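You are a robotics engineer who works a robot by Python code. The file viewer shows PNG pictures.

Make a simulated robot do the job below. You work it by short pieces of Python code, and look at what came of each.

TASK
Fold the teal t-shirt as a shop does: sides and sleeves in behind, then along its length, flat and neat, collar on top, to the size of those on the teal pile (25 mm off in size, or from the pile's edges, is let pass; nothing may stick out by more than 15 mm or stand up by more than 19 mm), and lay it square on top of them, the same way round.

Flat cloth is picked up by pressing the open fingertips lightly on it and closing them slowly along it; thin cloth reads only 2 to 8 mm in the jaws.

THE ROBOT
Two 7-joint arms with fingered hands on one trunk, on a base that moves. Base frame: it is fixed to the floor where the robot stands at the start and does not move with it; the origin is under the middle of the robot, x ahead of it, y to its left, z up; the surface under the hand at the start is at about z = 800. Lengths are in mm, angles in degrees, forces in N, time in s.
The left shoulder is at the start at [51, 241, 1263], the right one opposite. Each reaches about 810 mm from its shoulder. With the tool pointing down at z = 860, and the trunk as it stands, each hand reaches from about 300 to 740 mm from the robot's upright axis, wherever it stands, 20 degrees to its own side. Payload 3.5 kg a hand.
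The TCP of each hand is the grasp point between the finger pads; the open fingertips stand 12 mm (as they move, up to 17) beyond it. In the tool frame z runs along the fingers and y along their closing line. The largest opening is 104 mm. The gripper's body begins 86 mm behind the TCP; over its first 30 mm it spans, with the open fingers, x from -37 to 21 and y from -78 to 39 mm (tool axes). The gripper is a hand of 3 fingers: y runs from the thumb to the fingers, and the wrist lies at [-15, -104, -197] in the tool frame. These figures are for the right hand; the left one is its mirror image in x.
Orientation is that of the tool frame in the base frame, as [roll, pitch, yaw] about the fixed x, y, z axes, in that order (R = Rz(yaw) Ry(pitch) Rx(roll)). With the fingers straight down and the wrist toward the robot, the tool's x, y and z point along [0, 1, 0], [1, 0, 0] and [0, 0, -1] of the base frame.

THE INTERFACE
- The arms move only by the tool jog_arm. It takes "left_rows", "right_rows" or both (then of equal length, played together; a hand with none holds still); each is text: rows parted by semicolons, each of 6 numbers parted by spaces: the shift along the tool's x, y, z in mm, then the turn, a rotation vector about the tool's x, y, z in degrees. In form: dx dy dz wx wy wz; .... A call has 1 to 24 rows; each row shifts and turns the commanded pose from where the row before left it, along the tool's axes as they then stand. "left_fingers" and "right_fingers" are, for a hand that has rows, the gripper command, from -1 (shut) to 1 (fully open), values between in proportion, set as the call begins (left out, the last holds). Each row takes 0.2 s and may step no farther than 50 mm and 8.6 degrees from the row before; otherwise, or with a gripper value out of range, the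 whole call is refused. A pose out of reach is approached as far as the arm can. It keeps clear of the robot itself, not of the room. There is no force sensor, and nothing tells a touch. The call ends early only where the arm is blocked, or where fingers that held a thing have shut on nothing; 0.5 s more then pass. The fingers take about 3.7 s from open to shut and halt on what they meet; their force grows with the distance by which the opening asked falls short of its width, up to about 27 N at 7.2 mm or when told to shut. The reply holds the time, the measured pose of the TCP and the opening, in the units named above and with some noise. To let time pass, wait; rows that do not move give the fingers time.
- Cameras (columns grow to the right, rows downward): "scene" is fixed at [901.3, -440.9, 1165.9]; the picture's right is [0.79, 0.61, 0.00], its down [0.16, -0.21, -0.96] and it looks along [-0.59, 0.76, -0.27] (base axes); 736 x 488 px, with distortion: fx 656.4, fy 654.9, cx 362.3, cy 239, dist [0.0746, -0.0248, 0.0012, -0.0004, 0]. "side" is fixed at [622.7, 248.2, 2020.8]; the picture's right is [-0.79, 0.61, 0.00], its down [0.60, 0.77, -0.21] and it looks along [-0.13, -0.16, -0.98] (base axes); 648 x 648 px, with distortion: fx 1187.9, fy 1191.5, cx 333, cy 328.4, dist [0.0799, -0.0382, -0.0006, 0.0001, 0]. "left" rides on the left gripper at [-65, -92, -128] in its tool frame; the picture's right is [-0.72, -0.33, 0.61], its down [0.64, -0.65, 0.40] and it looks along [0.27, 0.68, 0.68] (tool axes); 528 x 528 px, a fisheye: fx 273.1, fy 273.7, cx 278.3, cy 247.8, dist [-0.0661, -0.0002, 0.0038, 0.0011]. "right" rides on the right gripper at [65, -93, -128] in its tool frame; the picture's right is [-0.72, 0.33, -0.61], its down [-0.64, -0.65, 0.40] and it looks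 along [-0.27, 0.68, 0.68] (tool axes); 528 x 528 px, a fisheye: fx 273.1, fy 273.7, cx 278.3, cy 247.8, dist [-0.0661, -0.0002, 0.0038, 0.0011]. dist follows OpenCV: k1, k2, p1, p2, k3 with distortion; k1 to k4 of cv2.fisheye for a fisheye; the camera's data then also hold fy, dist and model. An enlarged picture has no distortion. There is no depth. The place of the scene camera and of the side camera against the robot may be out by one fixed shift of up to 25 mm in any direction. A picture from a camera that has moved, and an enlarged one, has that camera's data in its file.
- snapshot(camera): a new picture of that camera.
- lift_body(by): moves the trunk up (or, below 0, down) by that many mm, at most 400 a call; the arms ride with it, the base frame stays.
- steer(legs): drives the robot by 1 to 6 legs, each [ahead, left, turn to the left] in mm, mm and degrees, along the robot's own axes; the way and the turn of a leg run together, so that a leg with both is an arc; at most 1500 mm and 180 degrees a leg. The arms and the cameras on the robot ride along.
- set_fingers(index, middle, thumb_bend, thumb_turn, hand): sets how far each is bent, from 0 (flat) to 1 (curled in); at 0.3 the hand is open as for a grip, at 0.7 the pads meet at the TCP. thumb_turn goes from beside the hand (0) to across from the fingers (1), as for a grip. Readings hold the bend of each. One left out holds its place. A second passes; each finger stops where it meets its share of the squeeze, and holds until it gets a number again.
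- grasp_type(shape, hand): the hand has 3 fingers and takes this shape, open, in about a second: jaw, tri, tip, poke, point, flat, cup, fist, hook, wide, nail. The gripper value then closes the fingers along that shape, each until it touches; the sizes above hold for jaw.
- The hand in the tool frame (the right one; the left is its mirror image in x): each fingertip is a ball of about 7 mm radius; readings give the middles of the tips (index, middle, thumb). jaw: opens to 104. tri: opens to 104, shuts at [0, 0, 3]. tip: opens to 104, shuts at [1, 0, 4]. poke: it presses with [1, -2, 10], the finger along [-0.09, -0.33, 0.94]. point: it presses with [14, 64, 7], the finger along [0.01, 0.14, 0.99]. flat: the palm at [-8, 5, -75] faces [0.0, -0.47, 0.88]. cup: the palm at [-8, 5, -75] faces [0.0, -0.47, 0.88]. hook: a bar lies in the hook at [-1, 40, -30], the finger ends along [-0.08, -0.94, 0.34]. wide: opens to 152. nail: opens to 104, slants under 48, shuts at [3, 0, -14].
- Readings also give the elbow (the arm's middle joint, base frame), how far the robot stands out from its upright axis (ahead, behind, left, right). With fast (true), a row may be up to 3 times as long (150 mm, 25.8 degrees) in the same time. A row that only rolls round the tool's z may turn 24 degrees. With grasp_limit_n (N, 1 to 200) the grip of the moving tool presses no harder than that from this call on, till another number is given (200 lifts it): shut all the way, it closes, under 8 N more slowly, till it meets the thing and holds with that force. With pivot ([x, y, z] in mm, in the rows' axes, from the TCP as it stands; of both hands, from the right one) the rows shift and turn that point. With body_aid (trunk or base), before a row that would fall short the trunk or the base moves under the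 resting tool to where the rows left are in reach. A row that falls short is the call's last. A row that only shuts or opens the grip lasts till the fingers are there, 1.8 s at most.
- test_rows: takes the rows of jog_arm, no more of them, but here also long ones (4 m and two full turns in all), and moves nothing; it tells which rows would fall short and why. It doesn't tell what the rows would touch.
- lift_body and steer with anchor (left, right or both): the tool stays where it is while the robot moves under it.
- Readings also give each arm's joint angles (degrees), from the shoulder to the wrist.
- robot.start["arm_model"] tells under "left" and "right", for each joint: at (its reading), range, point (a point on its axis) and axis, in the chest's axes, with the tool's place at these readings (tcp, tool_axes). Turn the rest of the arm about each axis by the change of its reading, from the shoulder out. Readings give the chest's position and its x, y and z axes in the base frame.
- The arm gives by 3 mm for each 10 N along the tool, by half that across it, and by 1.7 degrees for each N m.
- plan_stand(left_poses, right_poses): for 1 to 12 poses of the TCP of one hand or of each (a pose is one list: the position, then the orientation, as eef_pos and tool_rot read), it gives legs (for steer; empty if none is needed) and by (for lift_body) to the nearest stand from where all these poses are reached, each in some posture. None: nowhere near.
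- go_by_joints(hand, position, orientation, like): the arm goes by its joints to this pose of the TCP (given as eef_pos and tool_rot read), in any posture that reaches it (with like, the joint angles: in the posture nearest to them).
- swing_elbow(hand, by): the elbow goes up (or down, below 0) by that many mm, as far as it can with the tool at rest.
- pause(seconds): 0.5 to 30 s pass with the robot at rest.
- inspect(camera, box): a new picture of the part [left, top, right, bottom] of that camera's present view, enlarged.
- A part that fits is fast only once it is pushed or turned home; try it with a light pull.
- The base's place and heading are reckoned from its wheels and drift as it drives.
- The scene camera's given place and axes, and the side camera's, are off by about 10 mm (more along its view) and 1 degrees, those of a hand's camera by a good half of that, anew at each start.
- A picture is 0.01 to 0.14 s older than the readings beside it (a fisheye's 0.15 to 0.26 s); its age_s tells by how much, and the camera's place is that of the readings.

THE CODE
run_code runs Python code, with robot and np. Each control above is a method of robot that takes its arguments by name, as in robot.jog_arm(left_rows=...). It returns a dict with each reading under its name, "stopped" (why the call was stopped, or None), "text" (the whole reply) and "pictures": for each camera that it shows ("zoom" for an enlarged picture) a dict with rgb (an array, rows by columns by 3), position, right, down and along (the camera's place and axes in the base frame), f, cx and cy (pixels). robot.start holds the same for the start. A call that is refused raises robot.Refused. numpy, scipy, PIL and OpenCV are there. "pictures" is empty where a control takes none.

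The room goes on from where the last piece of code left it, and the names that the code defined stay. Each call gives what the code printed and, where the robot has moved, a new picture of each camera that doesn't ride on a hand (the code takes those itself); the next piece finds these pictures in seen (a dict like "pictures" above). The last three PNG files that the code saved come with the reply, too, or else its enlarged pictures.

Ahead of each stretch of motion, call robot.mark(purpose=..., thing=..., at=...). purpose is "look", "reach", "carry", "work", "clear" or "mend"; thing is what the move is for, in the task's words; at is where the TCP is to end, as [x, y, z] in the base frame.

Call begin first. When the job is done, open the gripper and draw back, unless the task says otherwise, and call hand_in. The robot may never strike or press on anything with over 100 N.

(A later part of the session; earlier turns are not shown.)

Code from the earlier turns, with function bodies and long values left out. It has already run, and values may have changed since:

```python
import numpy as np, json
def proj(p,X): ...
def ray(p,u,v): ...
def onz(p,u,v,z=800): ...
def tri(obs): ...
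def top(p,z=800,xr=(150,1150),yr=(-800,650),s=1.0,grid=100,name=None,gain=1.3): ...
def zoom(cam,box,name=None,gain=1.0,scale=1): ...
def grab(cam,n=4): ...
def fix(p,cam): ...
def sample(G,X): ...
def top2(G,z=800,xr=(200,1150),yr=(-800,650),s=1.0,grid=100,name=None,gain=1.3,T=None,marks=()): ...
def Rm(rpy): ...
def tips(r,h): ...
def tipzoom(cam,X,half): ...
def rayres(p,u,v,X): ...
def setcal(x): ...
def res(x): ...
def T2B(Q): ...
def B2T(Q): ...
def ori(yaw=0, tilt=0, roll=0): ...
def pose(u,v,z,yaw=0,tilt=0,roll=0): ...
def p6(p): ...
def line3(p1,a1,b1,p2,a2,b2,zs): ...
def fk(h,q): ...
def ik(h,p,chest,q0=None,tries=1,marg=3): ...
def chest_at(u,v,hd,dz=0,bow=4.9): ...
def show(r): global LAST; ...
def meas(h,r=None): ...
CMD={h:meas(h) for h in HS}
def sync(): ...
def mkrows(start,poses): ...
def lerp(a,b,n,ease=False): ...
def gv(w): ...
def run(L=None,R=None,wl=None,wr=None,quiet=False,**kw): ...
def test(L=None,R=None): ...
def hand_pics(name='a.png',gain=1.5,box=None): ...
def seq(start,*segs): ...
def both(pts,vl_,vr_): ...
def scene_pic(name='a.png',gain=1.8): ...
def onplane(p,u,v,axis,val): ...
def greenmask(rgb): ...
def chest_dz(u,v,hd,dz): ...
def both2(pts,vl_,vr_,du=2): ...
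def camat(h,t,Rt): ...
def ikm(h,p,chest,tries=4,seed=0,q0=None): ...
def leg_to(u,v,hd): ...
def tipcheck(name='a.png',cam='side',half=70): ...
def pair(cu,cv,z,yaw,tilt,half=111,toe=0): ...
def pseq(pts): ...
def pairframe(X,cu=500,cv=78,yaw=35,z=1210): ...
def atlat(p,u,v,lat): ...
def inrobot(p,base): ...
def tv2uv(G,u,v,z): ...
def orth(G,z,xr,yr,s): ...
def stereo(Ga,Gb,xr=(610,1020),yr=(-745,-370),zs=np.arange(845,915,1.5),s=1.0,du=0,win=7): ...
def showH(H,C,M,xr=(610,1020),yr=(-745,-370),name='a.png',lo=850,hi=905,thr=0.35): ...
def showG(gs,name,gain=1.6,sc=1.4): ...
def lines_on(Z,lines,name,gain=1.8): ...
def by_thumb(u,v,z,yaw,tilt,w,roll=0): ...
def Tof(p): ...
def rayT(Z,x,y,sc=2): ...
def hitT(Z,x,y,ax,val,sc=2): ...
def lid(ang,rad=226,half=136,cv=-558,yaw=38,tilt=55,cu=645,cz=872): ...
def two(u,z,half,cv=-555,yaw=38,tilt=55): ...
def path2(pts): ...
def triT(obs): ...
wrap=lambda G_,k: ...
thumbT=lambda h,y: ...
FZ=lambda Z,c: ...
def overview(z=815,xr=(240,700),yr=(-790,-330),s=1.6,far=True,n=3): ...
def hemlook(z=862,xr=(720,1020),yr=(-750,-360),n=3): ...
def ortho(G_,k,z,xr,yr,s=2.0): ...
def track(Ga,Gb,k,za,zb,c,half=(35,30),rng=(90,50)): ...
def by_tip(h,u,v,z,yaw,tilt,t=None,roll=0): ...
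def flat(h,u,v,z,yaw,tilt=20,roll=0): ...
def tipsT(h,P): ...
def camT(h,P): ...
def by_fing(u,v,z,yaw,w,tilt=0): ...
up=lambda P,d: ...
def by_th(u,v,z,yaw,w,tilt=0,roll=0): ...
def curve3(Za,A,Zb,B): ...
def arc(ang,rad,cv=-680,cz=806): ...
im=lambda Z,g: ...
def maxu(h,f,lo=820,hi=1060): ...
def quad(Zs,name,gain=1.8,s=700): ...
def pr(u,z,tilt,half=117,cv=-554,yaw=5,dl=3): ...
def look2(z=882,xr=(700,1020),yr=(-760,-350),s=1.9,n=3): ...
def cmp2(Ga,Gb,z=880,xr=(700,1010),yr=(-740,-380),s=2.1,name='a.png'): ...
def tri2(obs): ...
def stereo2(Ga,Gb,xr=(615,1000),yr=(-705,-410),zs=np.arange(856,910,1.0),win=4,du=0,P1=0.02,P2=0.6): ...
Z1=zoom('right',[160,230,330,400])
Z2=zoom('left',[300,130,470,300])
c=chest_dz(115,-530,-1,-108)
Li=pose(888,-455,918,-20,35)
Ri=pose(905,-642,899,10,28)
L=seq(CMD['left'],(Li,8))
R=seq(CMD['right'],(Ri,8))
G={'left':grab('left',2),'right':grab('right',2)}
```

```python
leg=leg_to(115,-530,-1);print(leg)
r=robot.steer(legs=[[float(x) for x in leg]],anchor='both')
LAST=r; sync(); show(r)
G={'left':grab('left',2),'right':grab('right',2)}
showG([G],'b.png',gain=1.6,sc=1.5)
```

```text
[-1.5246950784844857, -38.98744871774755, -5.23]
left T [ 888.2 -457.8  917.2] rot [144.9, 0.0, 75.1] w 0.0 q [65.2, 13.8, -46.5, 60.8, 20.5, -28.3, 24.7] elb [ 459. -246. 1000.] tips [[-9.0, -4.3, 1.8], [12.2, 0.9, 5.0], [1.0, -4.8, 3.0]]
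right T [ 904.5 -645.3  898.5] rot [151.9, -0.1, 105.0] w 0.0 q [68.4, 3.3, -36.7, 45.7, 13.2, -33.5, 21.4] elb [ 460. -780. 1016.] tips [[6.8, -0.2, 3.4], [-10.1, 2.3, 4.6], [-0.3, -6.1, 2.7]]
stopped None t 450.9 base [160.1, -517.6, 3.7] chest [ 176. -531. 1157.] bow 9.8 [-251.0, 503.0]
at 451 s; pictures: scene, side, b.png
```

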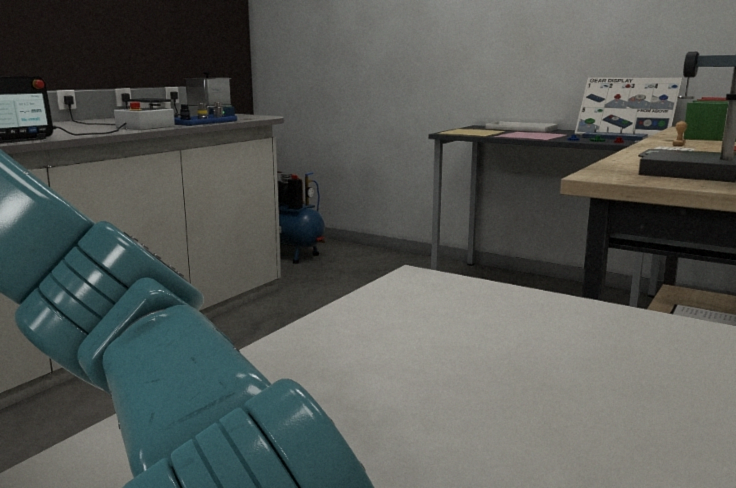

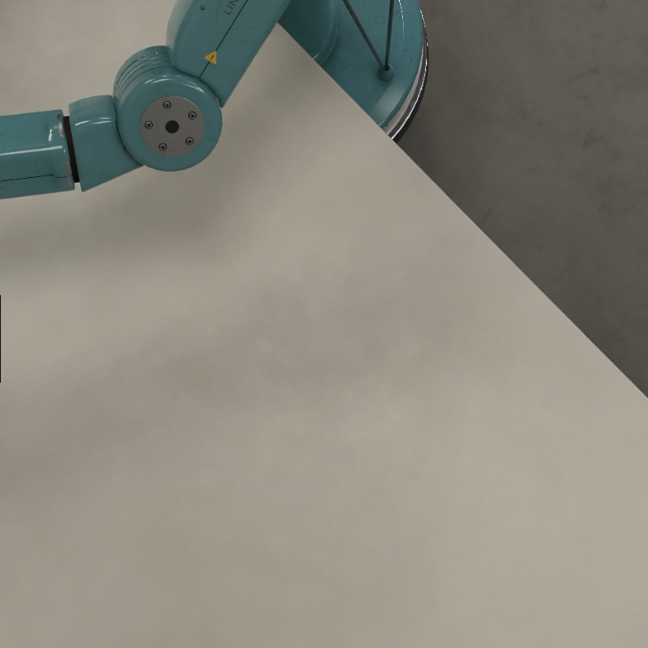

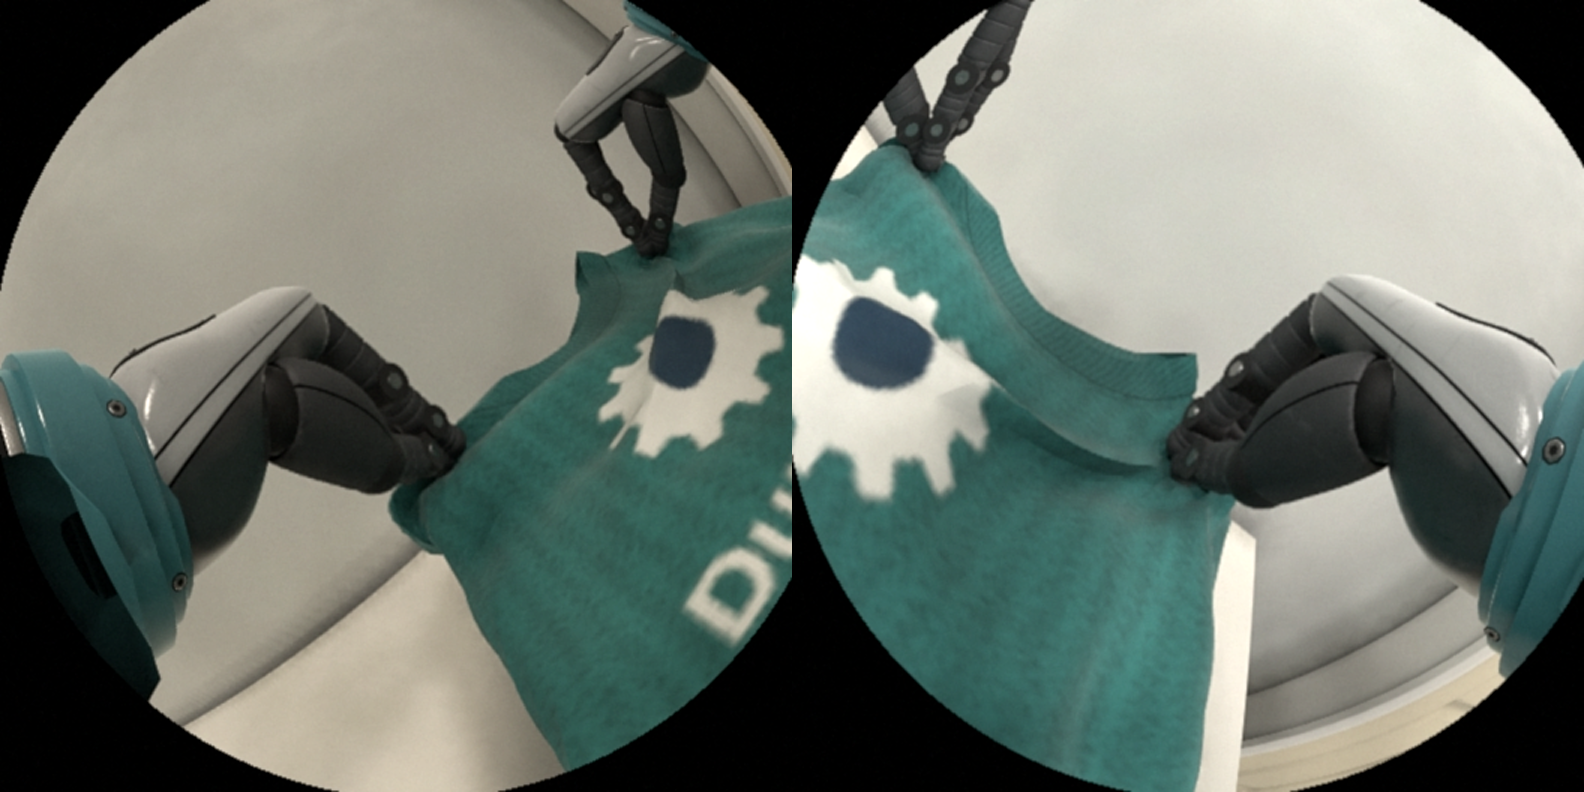

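```python
Lf=pose(932,-466,910,-12,39); Rf=pose(931,-657,897,8,34)
L=seq(CMD['left'],(Lf,8));R=seq(CMD['right'],(Rf,8))
test(L,R)
```

```text
every row is in reach
left fingertips at the last pose, as now bent (base frame): [[967.0, -389.0, 906.0], [976.0, -368.0, 907.0], [968.0, -379.0, 905.0]]
right fingertips at the last pose, as now bent (base frame): [[987.0, -563.0, 895.0], [993.0, -579.0, 896.0], [983.0, -571.0, 891.0]]
at 451 s; pictures: scene, side
```

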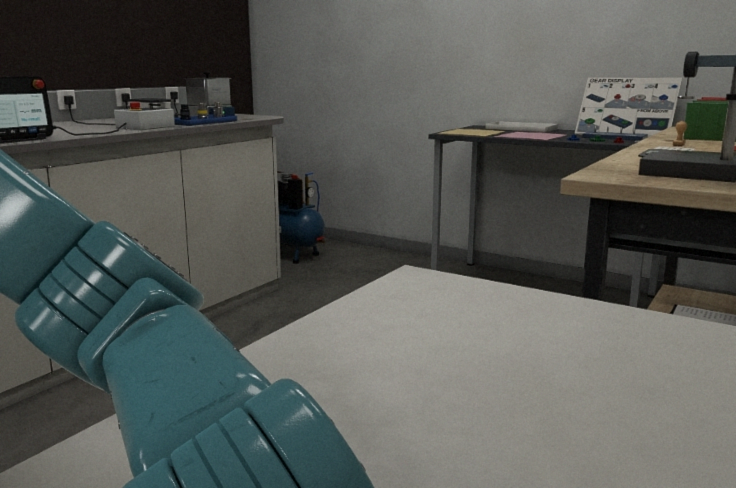

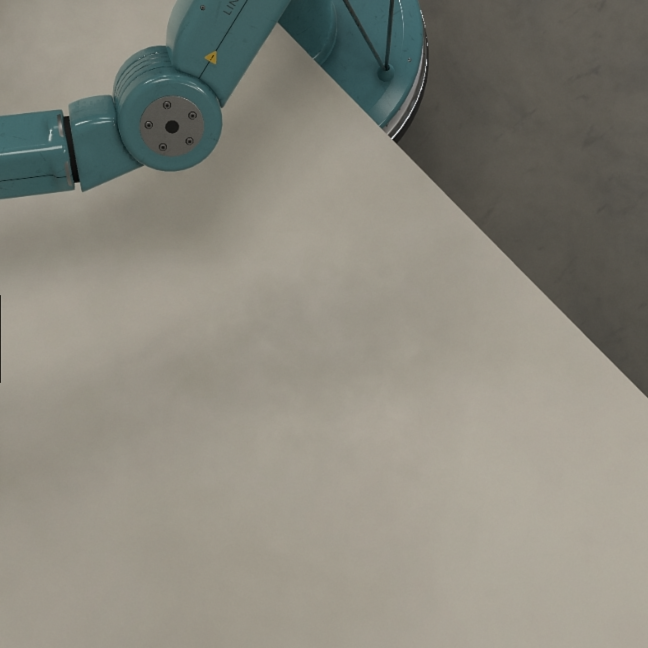

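```python
robot.mark(purpose='mend',thing='teal t-shirt, shoulders',at=[float(x) for x in Rf[0]])
run(L,R)
G={'left':grab('left',2),'right':grab('right',2)}
showG([G],'b.png',gain=1.6,sc=1.5)
Z1=zoom('right',[0,70,200,270])
Z2=zoom('left',[328,70,528,270])
quad([Z1,Z2],'c.png',gain=1.8,s=792)
```

```text
left T [ 931.9 -466.9  909.9] rot [141.2, 0.2, 83.1] w 0.0 q [68.8, -0.3, -35.2, 37.5, -3.9, -18.3, 34.6] elb [ 471. -317. 1018.] tips [[-9.0, -4.3, 1.8], [13.4, 0.1, 4.3], [1.0, -4.8, 3.0]]
right T [ 930.4 -656.8  897.3] rot [146.1, 0.1, 103.3] w 0.0 q [71.8, 0.1, -35.1, 31.9, 7.8, -19.7, 24.1] elb [ 467. -763. 1032.] tips [[6.8, -0.2, 3.4], [-10.1, 2.3, 4.6], [-0.3, -6.1, 2.7]]
stopped None t 453.0 base [160.1, -517.7, 3.7] chest [ 176. -531. 1157.] bow 9.8 [-251.0, 503.0]
at 453 s; pictures: scene, side, b.png, c.png
```

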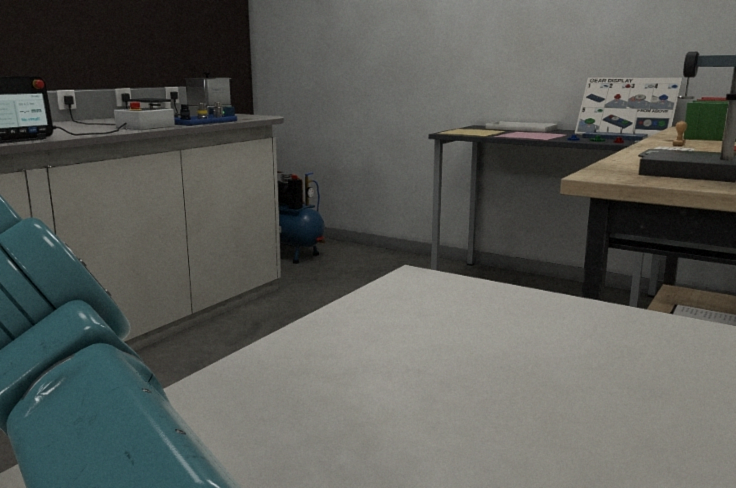

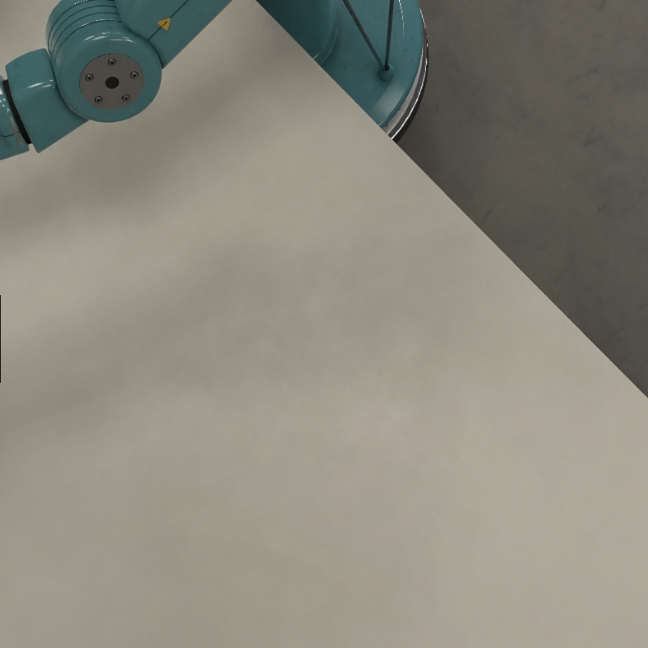

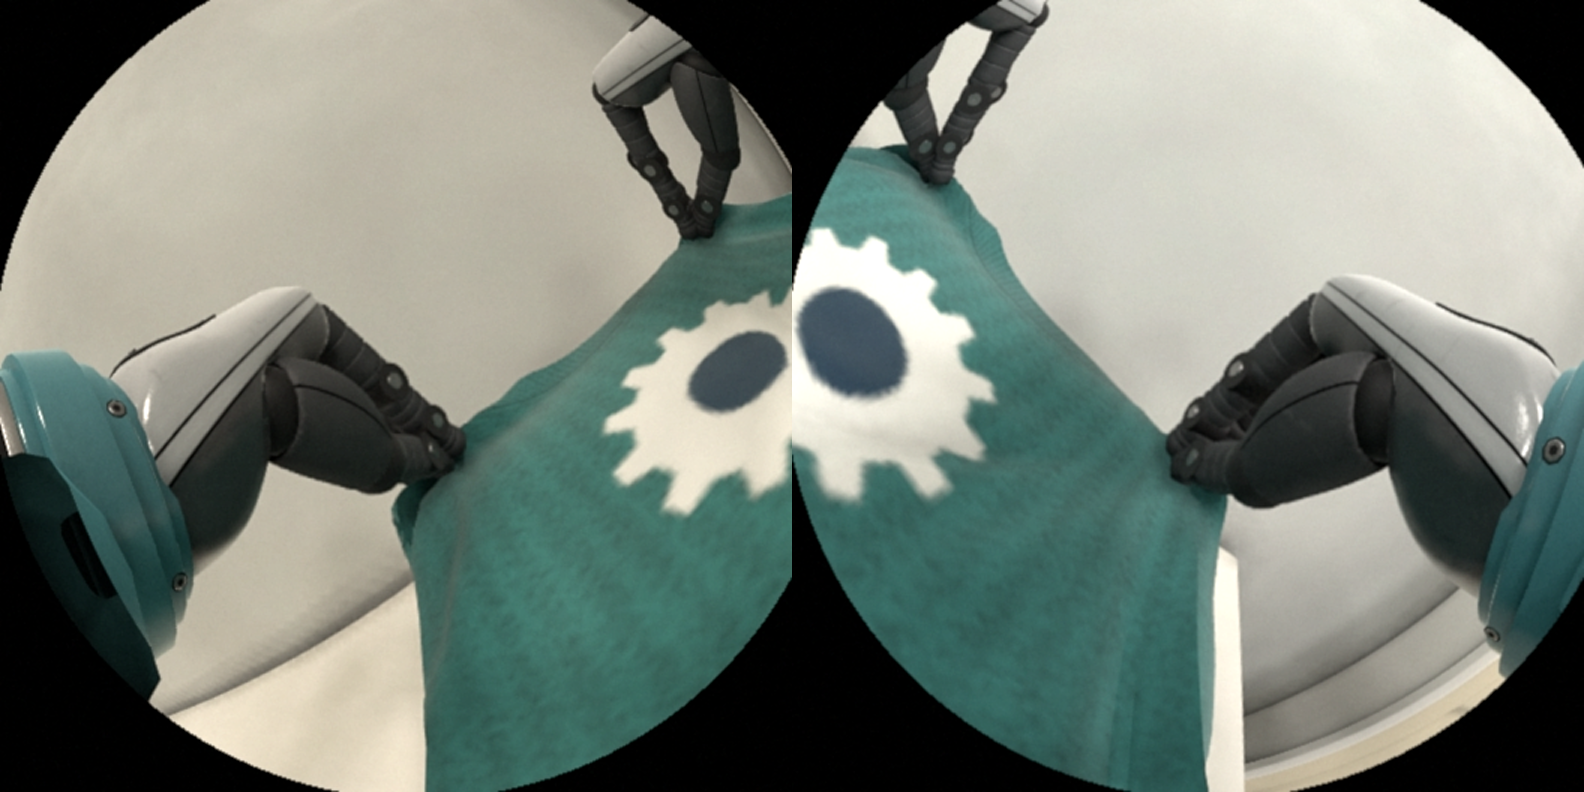

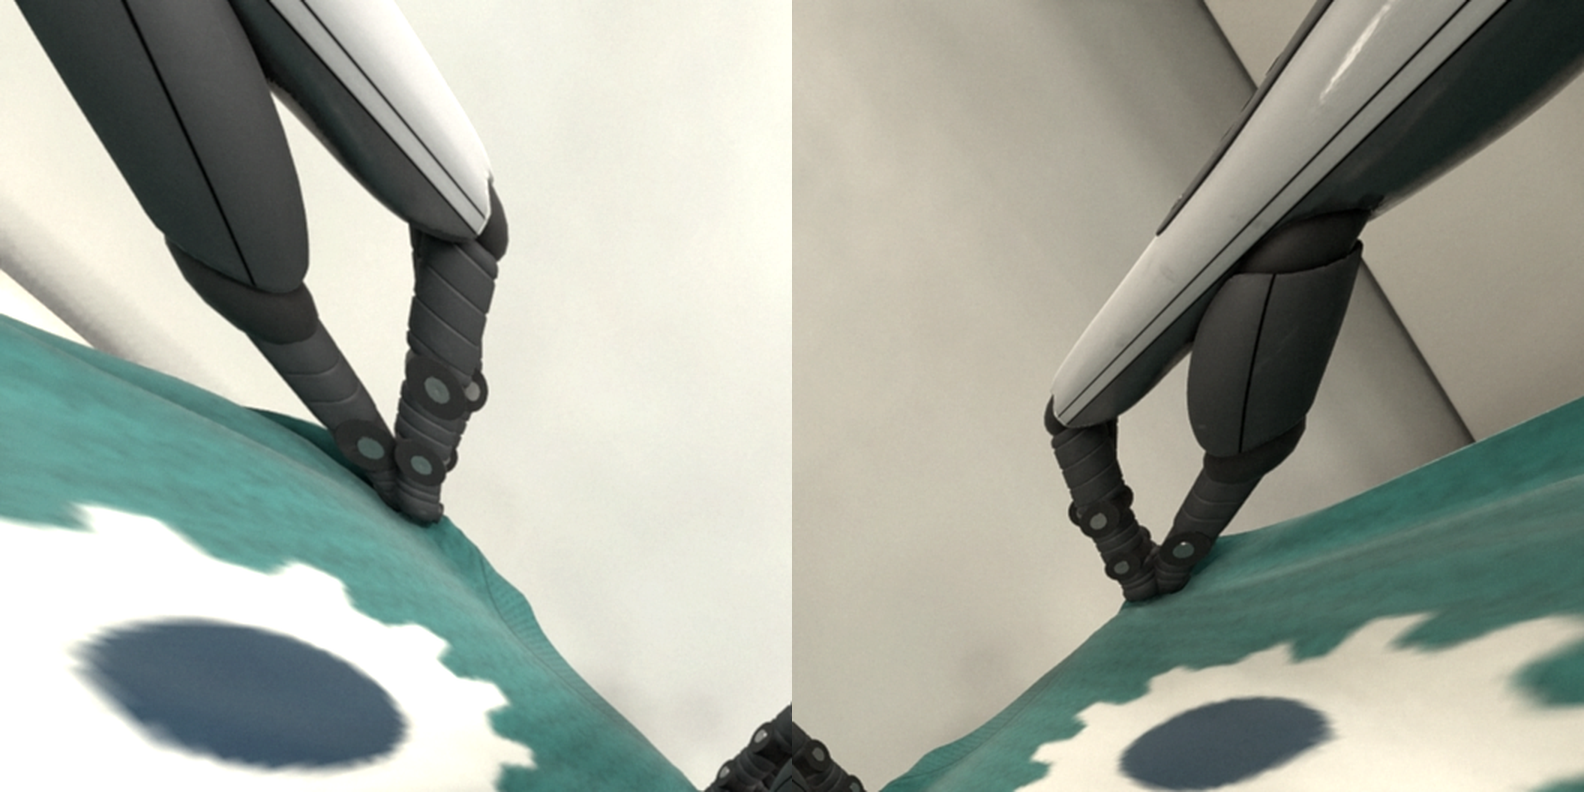

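```python
L1=pose(903,-466,884,-12,39); R1=pose(903,-657,881,8,34)
L=seq(CMD['left'],(pose(922,-466,896,-12,39),2),(L1,4));R=seq(CMD['right'],(pose(921,-657,888,8,34),2),(R1,4))
robot.mark(purpose='mend',thing='teal t-shirt, shoulders',at=[float(x) for x in R1[0]])
run(L,R)
G={'left':grab('left',2),'right':grab('right',2)}
showG([G],'b.png',gain=1.6,sc=1.5)
Z1=zoom('right',[0,70,200,270])
Z2=zoom('left',[328,70,528,270])
quad([Z1,Z2],'c.png',gain=1.8,s=792)
```

```text
left T [ 902.8 -466.1  884.5] rot [141.2, 0.2, 83.3] w 0.0 q [59.4, 2.3, -33.2, 51.1, -8.7, -22.9, 36.0] elb [ 447. -301.  976.] tips [[-9.0, -4.3, 1.8], [13.2, 0.5, 4.4], [0.9, -3.3, 2.5]]
right T [ 902.7 -657.5  881.4] rot [146.1, 0.0, 102.9] w 0.0 q [62.1, 3.6, -32.7, 49.1, 1.0, -27.0, 28.0] elb [ 443. -782.  988.] tips [[6.8, -0.2, 3.4], [-10.1, 2.3, 4.6], [-0.3, -6.1, 2.7]]
stopped None t 454.7 base [160.2, -517.7, 3.7] chest [ 176. -532. 1157.] bow 9.8 [-251.0, 503.0]
at 455 s; pictures: scene, side, b.png, c.png
```

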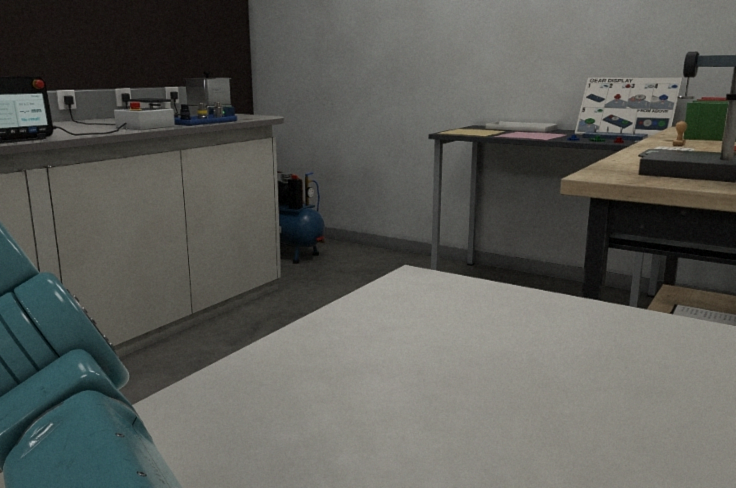

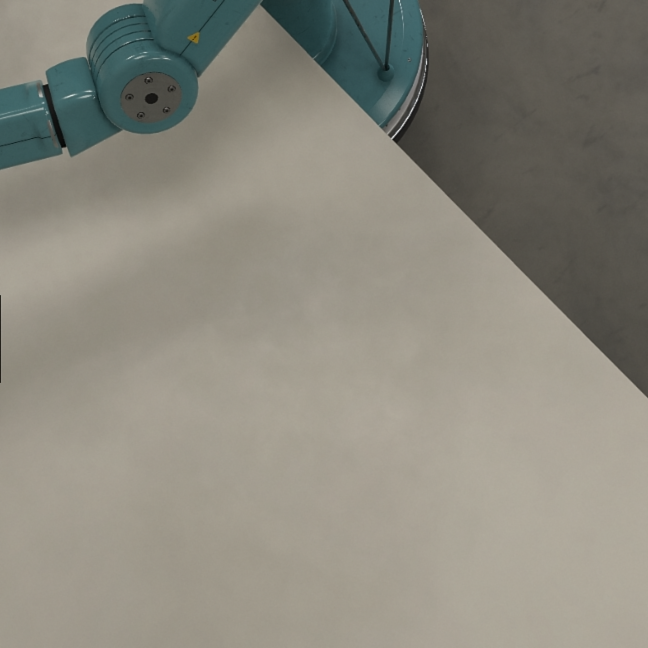

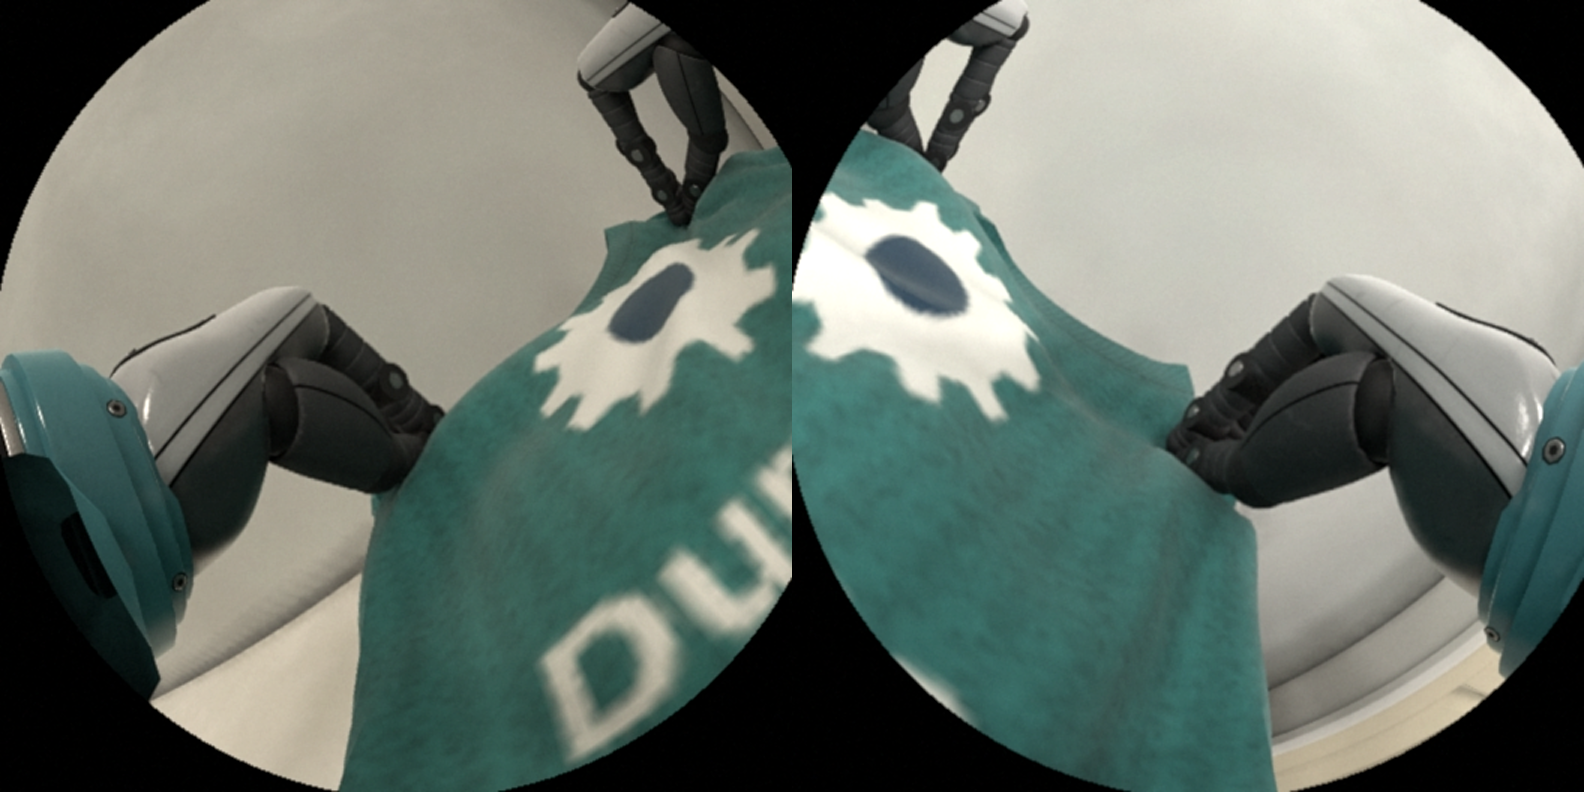

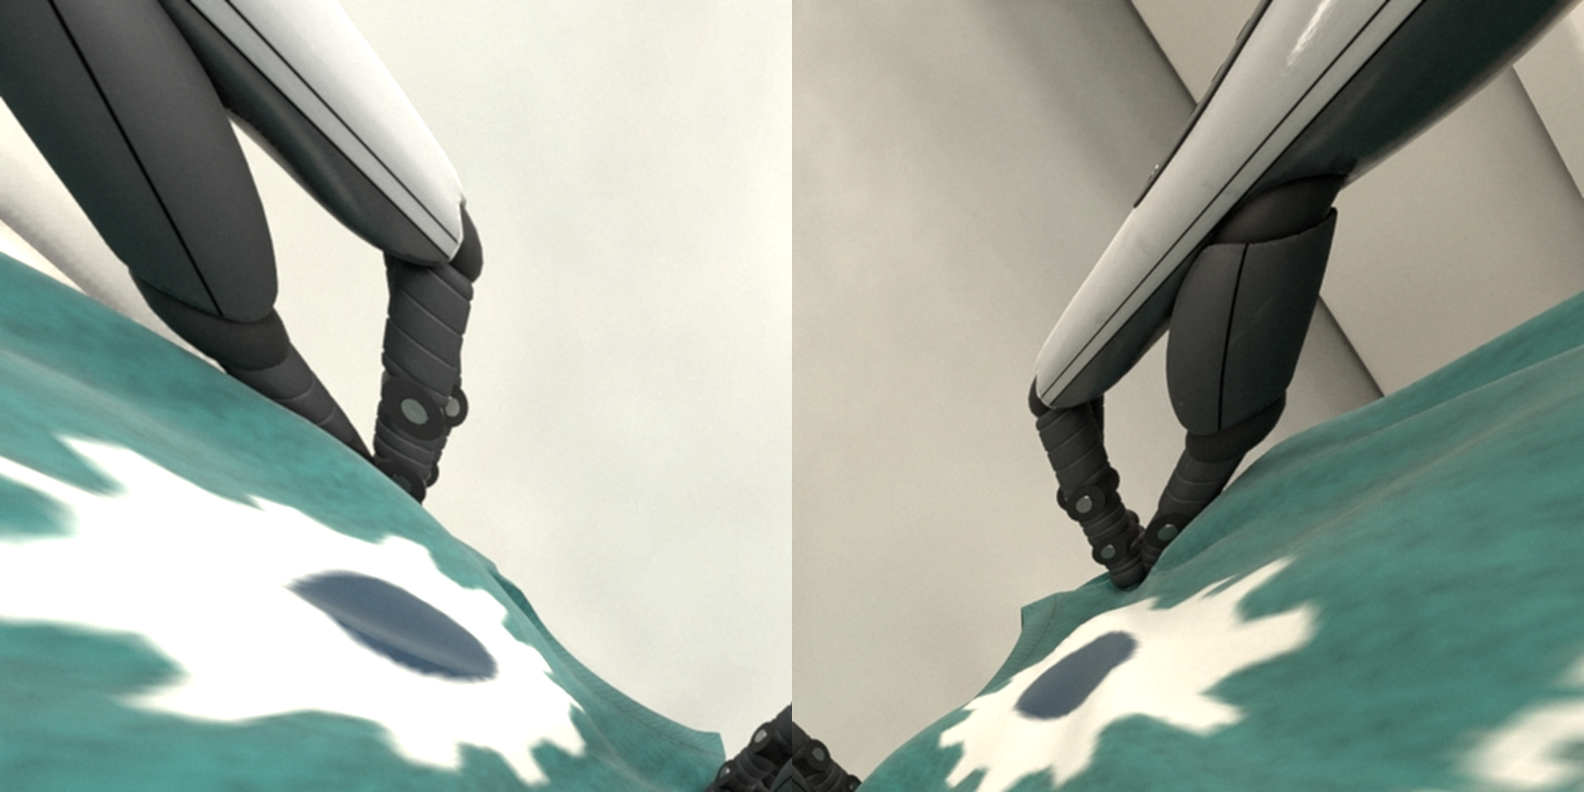

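```python
L2=pose(934,-467,882,-12,39); R2=pose(931,-657,878,8,34)
L=seq(CMD['left'],(pose(907,-466,882,-12,39),1),(L2,6));R=seq(CMD['right'],(pose(906,-657,878,8,34),1),(R2,6))
test(L,R)
robot.mark(purpose='mend',thing='teal t-shirt, shoulders',at=[float(x) for x in R2[0]])
run(L,R)
G={'left':grab('left',2),'right':grab('right',2)}
showG([G],'b.png',gain=1.6,sc=1.5)
Z1=zoom('right',[0,70,200,270])
Z2=zoom('left',[328,70,528,270])
quad([Z1,Z2],'c.png',gain=1.8,s=792)
```

```text
every row is in reach
left fingertips at the last pose, as now bent (base frame): [[969.0, -390.0, 878.0], [977.0, -368.0, 879.0], [971.0, -380.0, 877.0]]
right fingertips at the last pose, as now bent (base frame): [[987.0, -564.0, 876.0], [994.0, -579.0, 876.0], [983.0, -572.0, 872.0]]
left T [ 932.6 -467.8  882.5] rot [141.2, 0.2, 83.2] w 0.0 q [69.6, -4.1, -30.1, 27.1, -12.5, -10.7, 37.6] elb [ 472. -335. 1024.] tips [[-9.0, -4.3, 1.8], [12.6, 0.9, 5.2], [0.9, -3.3, 2.5]]
right T [ 930.3 -656.7  880.3] rot [146.1, 0.0, 103.0] w 0.0 q [72.7, -2.1, -33.9, 25.0, 4.8, -14.9, 25.6] elb [ 468. -752. 1037.] tips [[6.8, -0.2, 3.4], [-9.5, 3.0, 4.8], [-0.3, -6.1, 2.7]]
stopped None t 456.8 base [160.2, -517.7, 3.7] chest [ 175. -531. 1157.] bow 9.8 [-251.0, 503.0]
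at 457 s; pictures: scene, side, b.png, c.png
```

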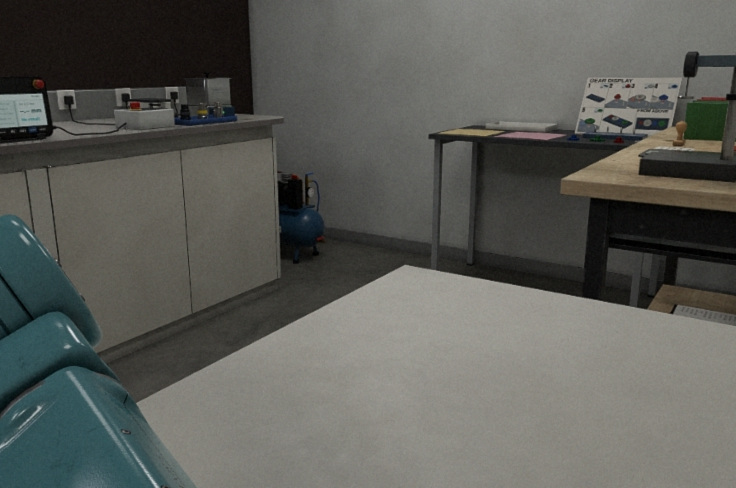

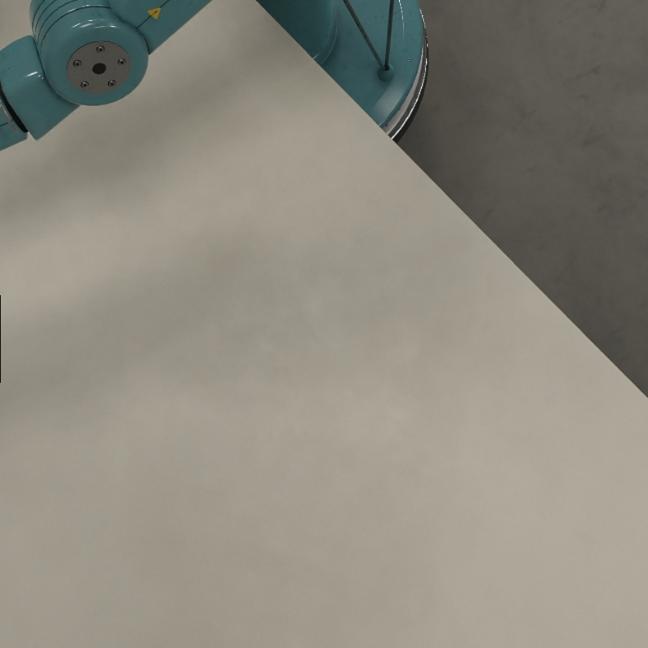

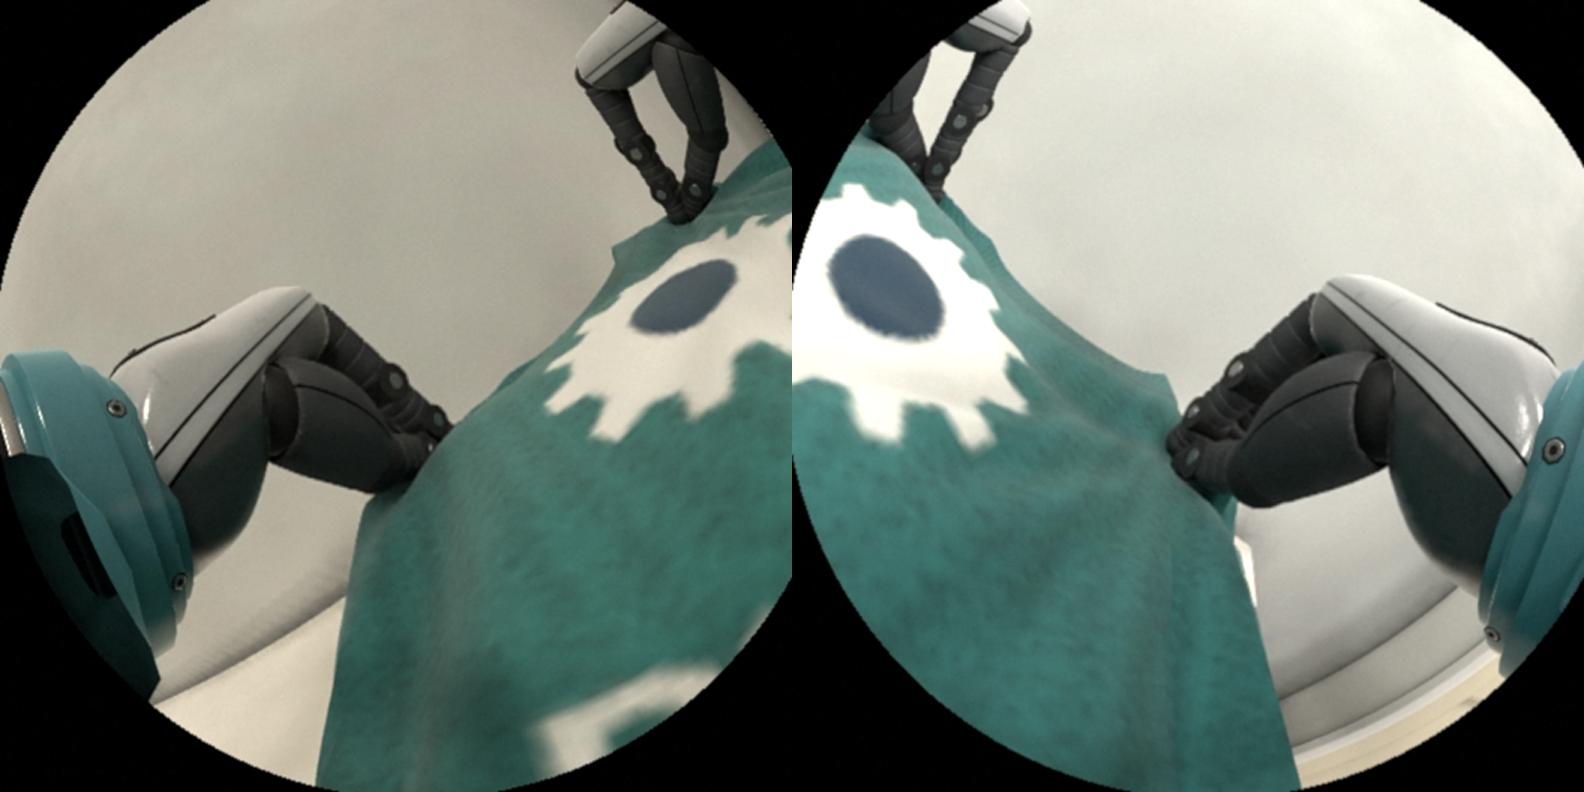

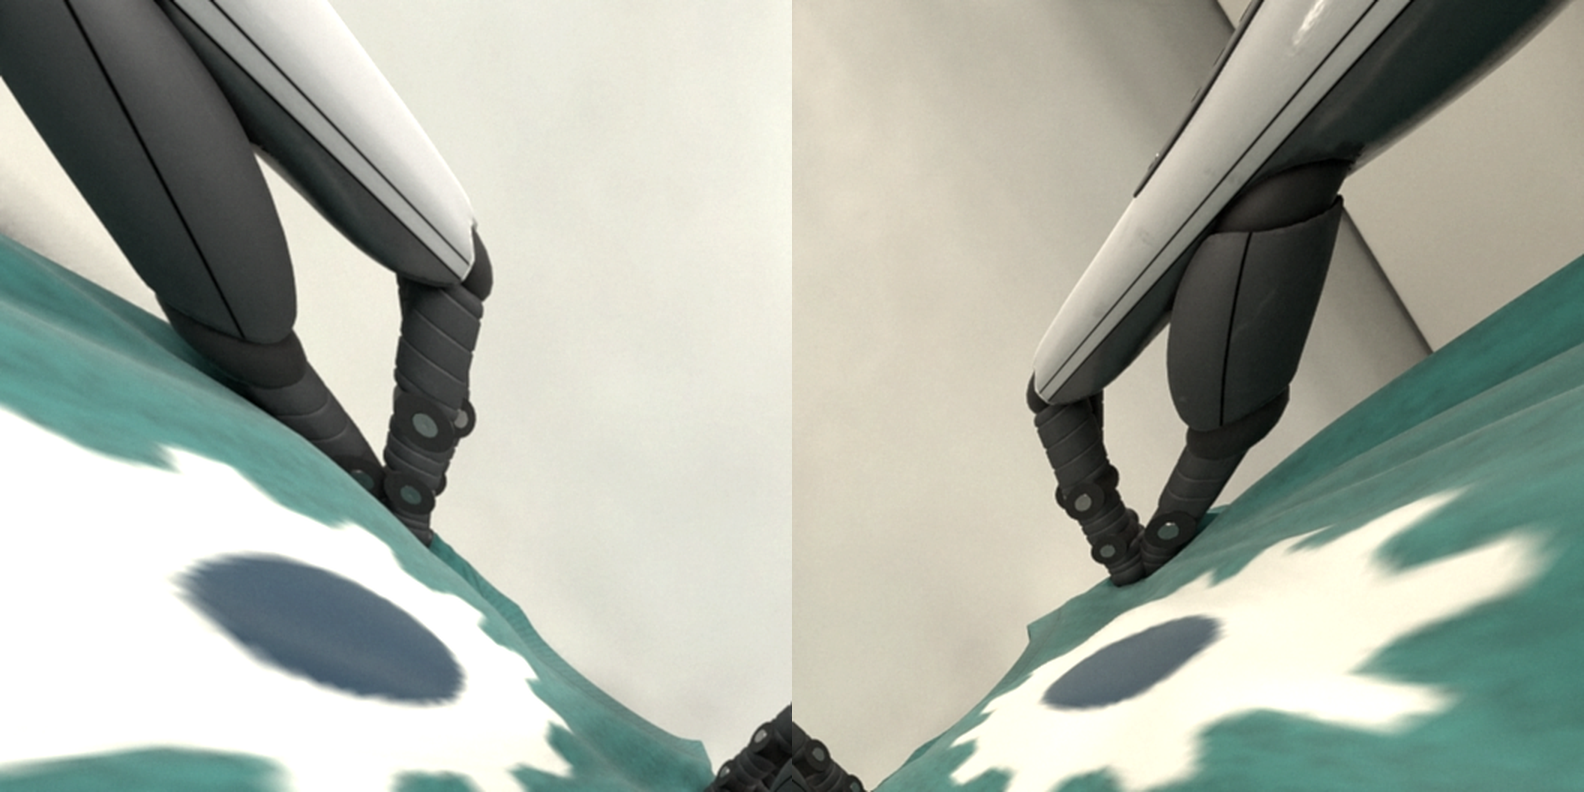

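```python
print('logo',triT([(Z1,320,628,1.5),(Z2,1133-792,662,1.5)]))
print('right tip',triT([(Z1,701,741,1.5),(Z2,1029-792,625,1.5)]))
print('left tip',triT([(Z1,521,607,1.5),(Z2,917-792,752,1.5)]))
xr=(760,1000);yr=(-720,-400)
H,C,M=stereo2(G['left'],G['right'],xr,yr,np.arange(860,935,1.0),du=2)
showH(H,C,M,xr,yr,'b.png',lo=865,hi=925,thr=0.5)
```

```text
logo (array([ 840., -551.,  887.]), [2.3, 2.3])
right tip (array([ 996., -628.,  875.]), [0.3, 0.3])
left tip (array([ 947., -517.,  877.]), [0.7, 0.7])
at 457 s; pictures: b.png
```

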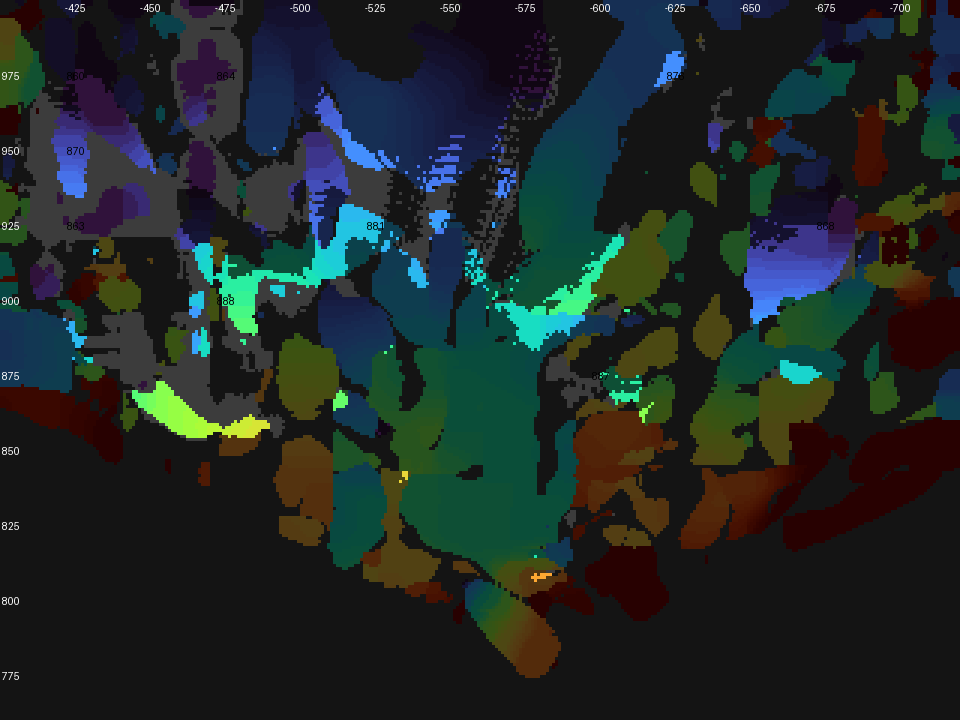

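```python
Za=zoom('right',[70,100,170,200])
Zb=zoom('left',[260,210,360,310])
Zc=zoom('right',[200,210,300,310])
Zd=zoom('left',[380,100,480,200])
quad([Za,Zb],'b.png',gain=1.8,s=792)
quad([Zc,Zd],'c.png',gain=1.8,s=792)
```

```text
at 457 s; pictures: b.png, c.png
```

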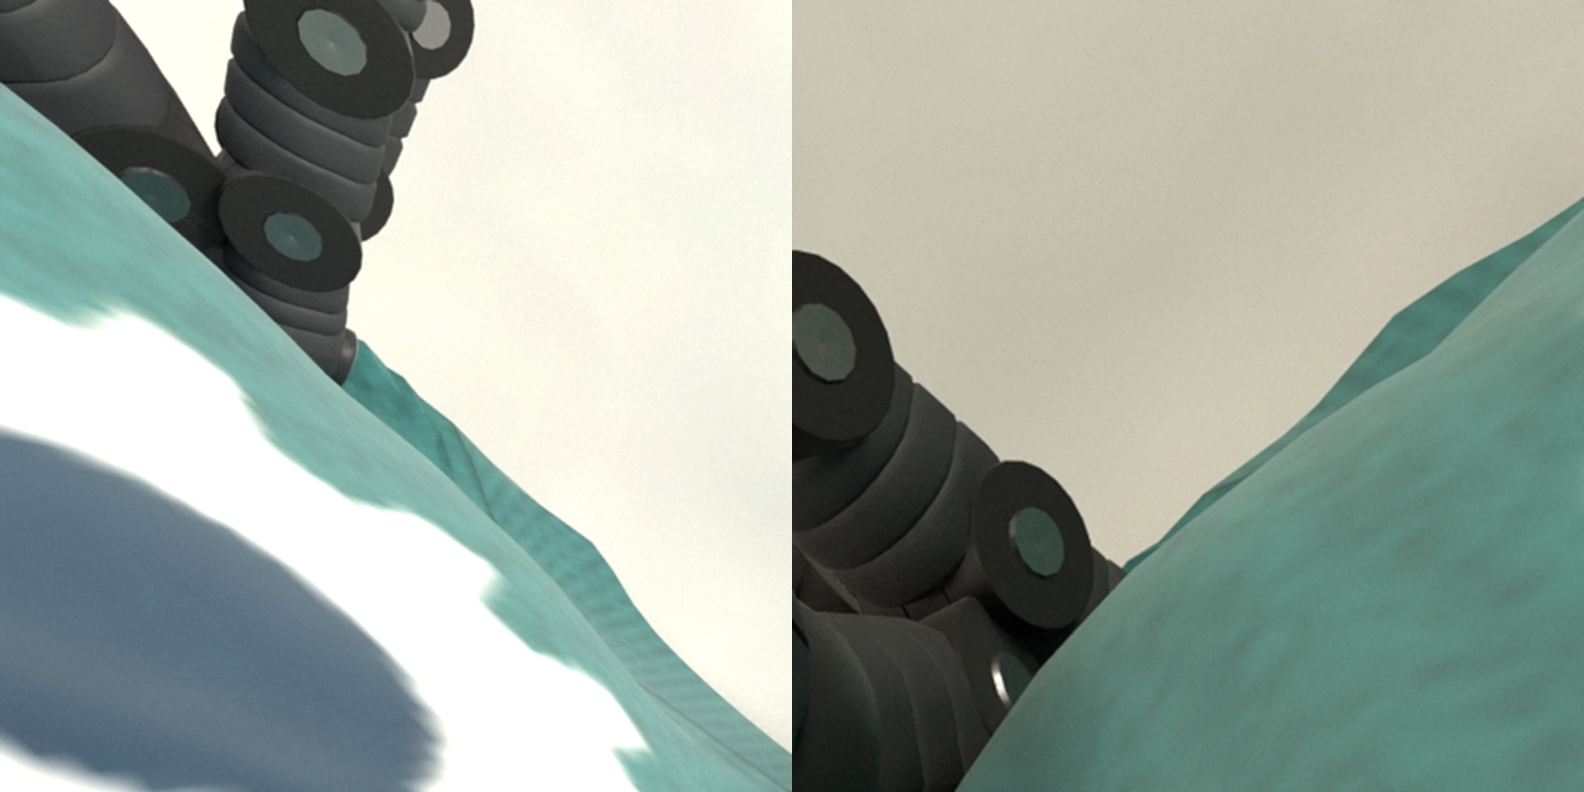

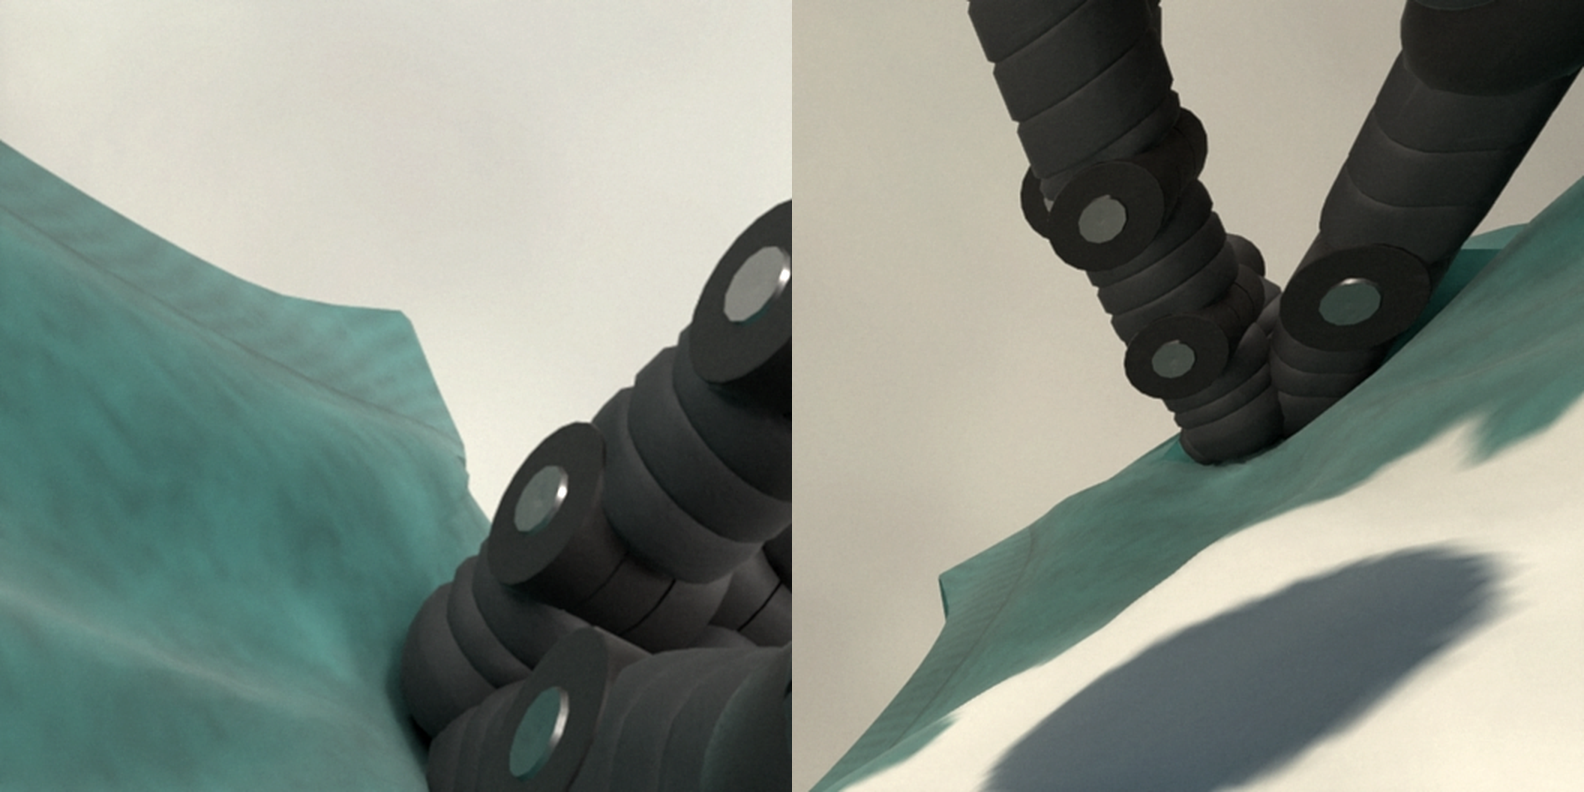

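```python
print('right tip',triT([(Zc,405,312,1.5),(Zd,940-792,574,1.5)]))
print('right seam',triT([(Zc,463,446,1.5),(Zd,1032-792,523,1.5)]))
print('left kink',triT([(Za,592,541,1.5),(Zb,1395-792,316,1.5)]))
print('left seam',triT([(Za,405,378,1.5),(Zb,1203-792,495,1.5)]))
print(camT('left',CMD['left']),camT('right',CMD['right']))
```

```text
right tip (array([ 998., -628.,  876.]), [0.0, 0.0])
right seam (array([ 985., -641.,  873.]), [0.4, 0.4])
left kink (array([ 944., -517.,  879.]), [0.1, 0.1])
left seam (array([ 924., -495.,  884.]), [0.6, 0.6])
[ 772. -499.  924.] [ 776. -613.  933.]
at 457 s; pictures: none, as the robot has not moved
```

```python
R3=pose(915,-657,879,8,34)
R=seq(CMD['right'],(R3,4))
robot.mark(purpose='mend',thing='teal t-shirt, right shoulder',at=[float(x) for x in R3[0]])
run(None,R)
Zc=zoom('right',[200,210,300,310])
Zd=zoom('left',[380,100,480,200])
quad([Zc,Zd],'c.png',gain=1.8,s=792)
```

```text
left T [ 933.3 -467.5  882.1] rot [141.2, 0.2, 83.3] w 0.0 q [69.6, -4.1, -30.2, 27.0, -12.4, -10.6, 37.6] elb [ 472. -334. 1024.] tips [[-9.0, -4.3, 1.8], [12.6, 0.9, 5.2], [0.9, -3.3, 2.5]]
right T [ 915.6 -657.   880.5] rot [146.0, 0.0, 103.0] w 0.0 q [65.8, 1.5, -32.7, 40.5, 1.8, -22.6, 27.2] elb [ 453. -771. 1005.] tips [[6.8, -0.2, 3.4], [-9.6, 3.7, 5.7], [-0.3, -5.1, 2.7]]
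stopped None t 457.9 base [160.2, -517.7, 3.7] chest [ 175. -532. 1157.] bow 9.8 [-251.0, 503.0]
at 458 s; pictures: scene, side, c.png
```

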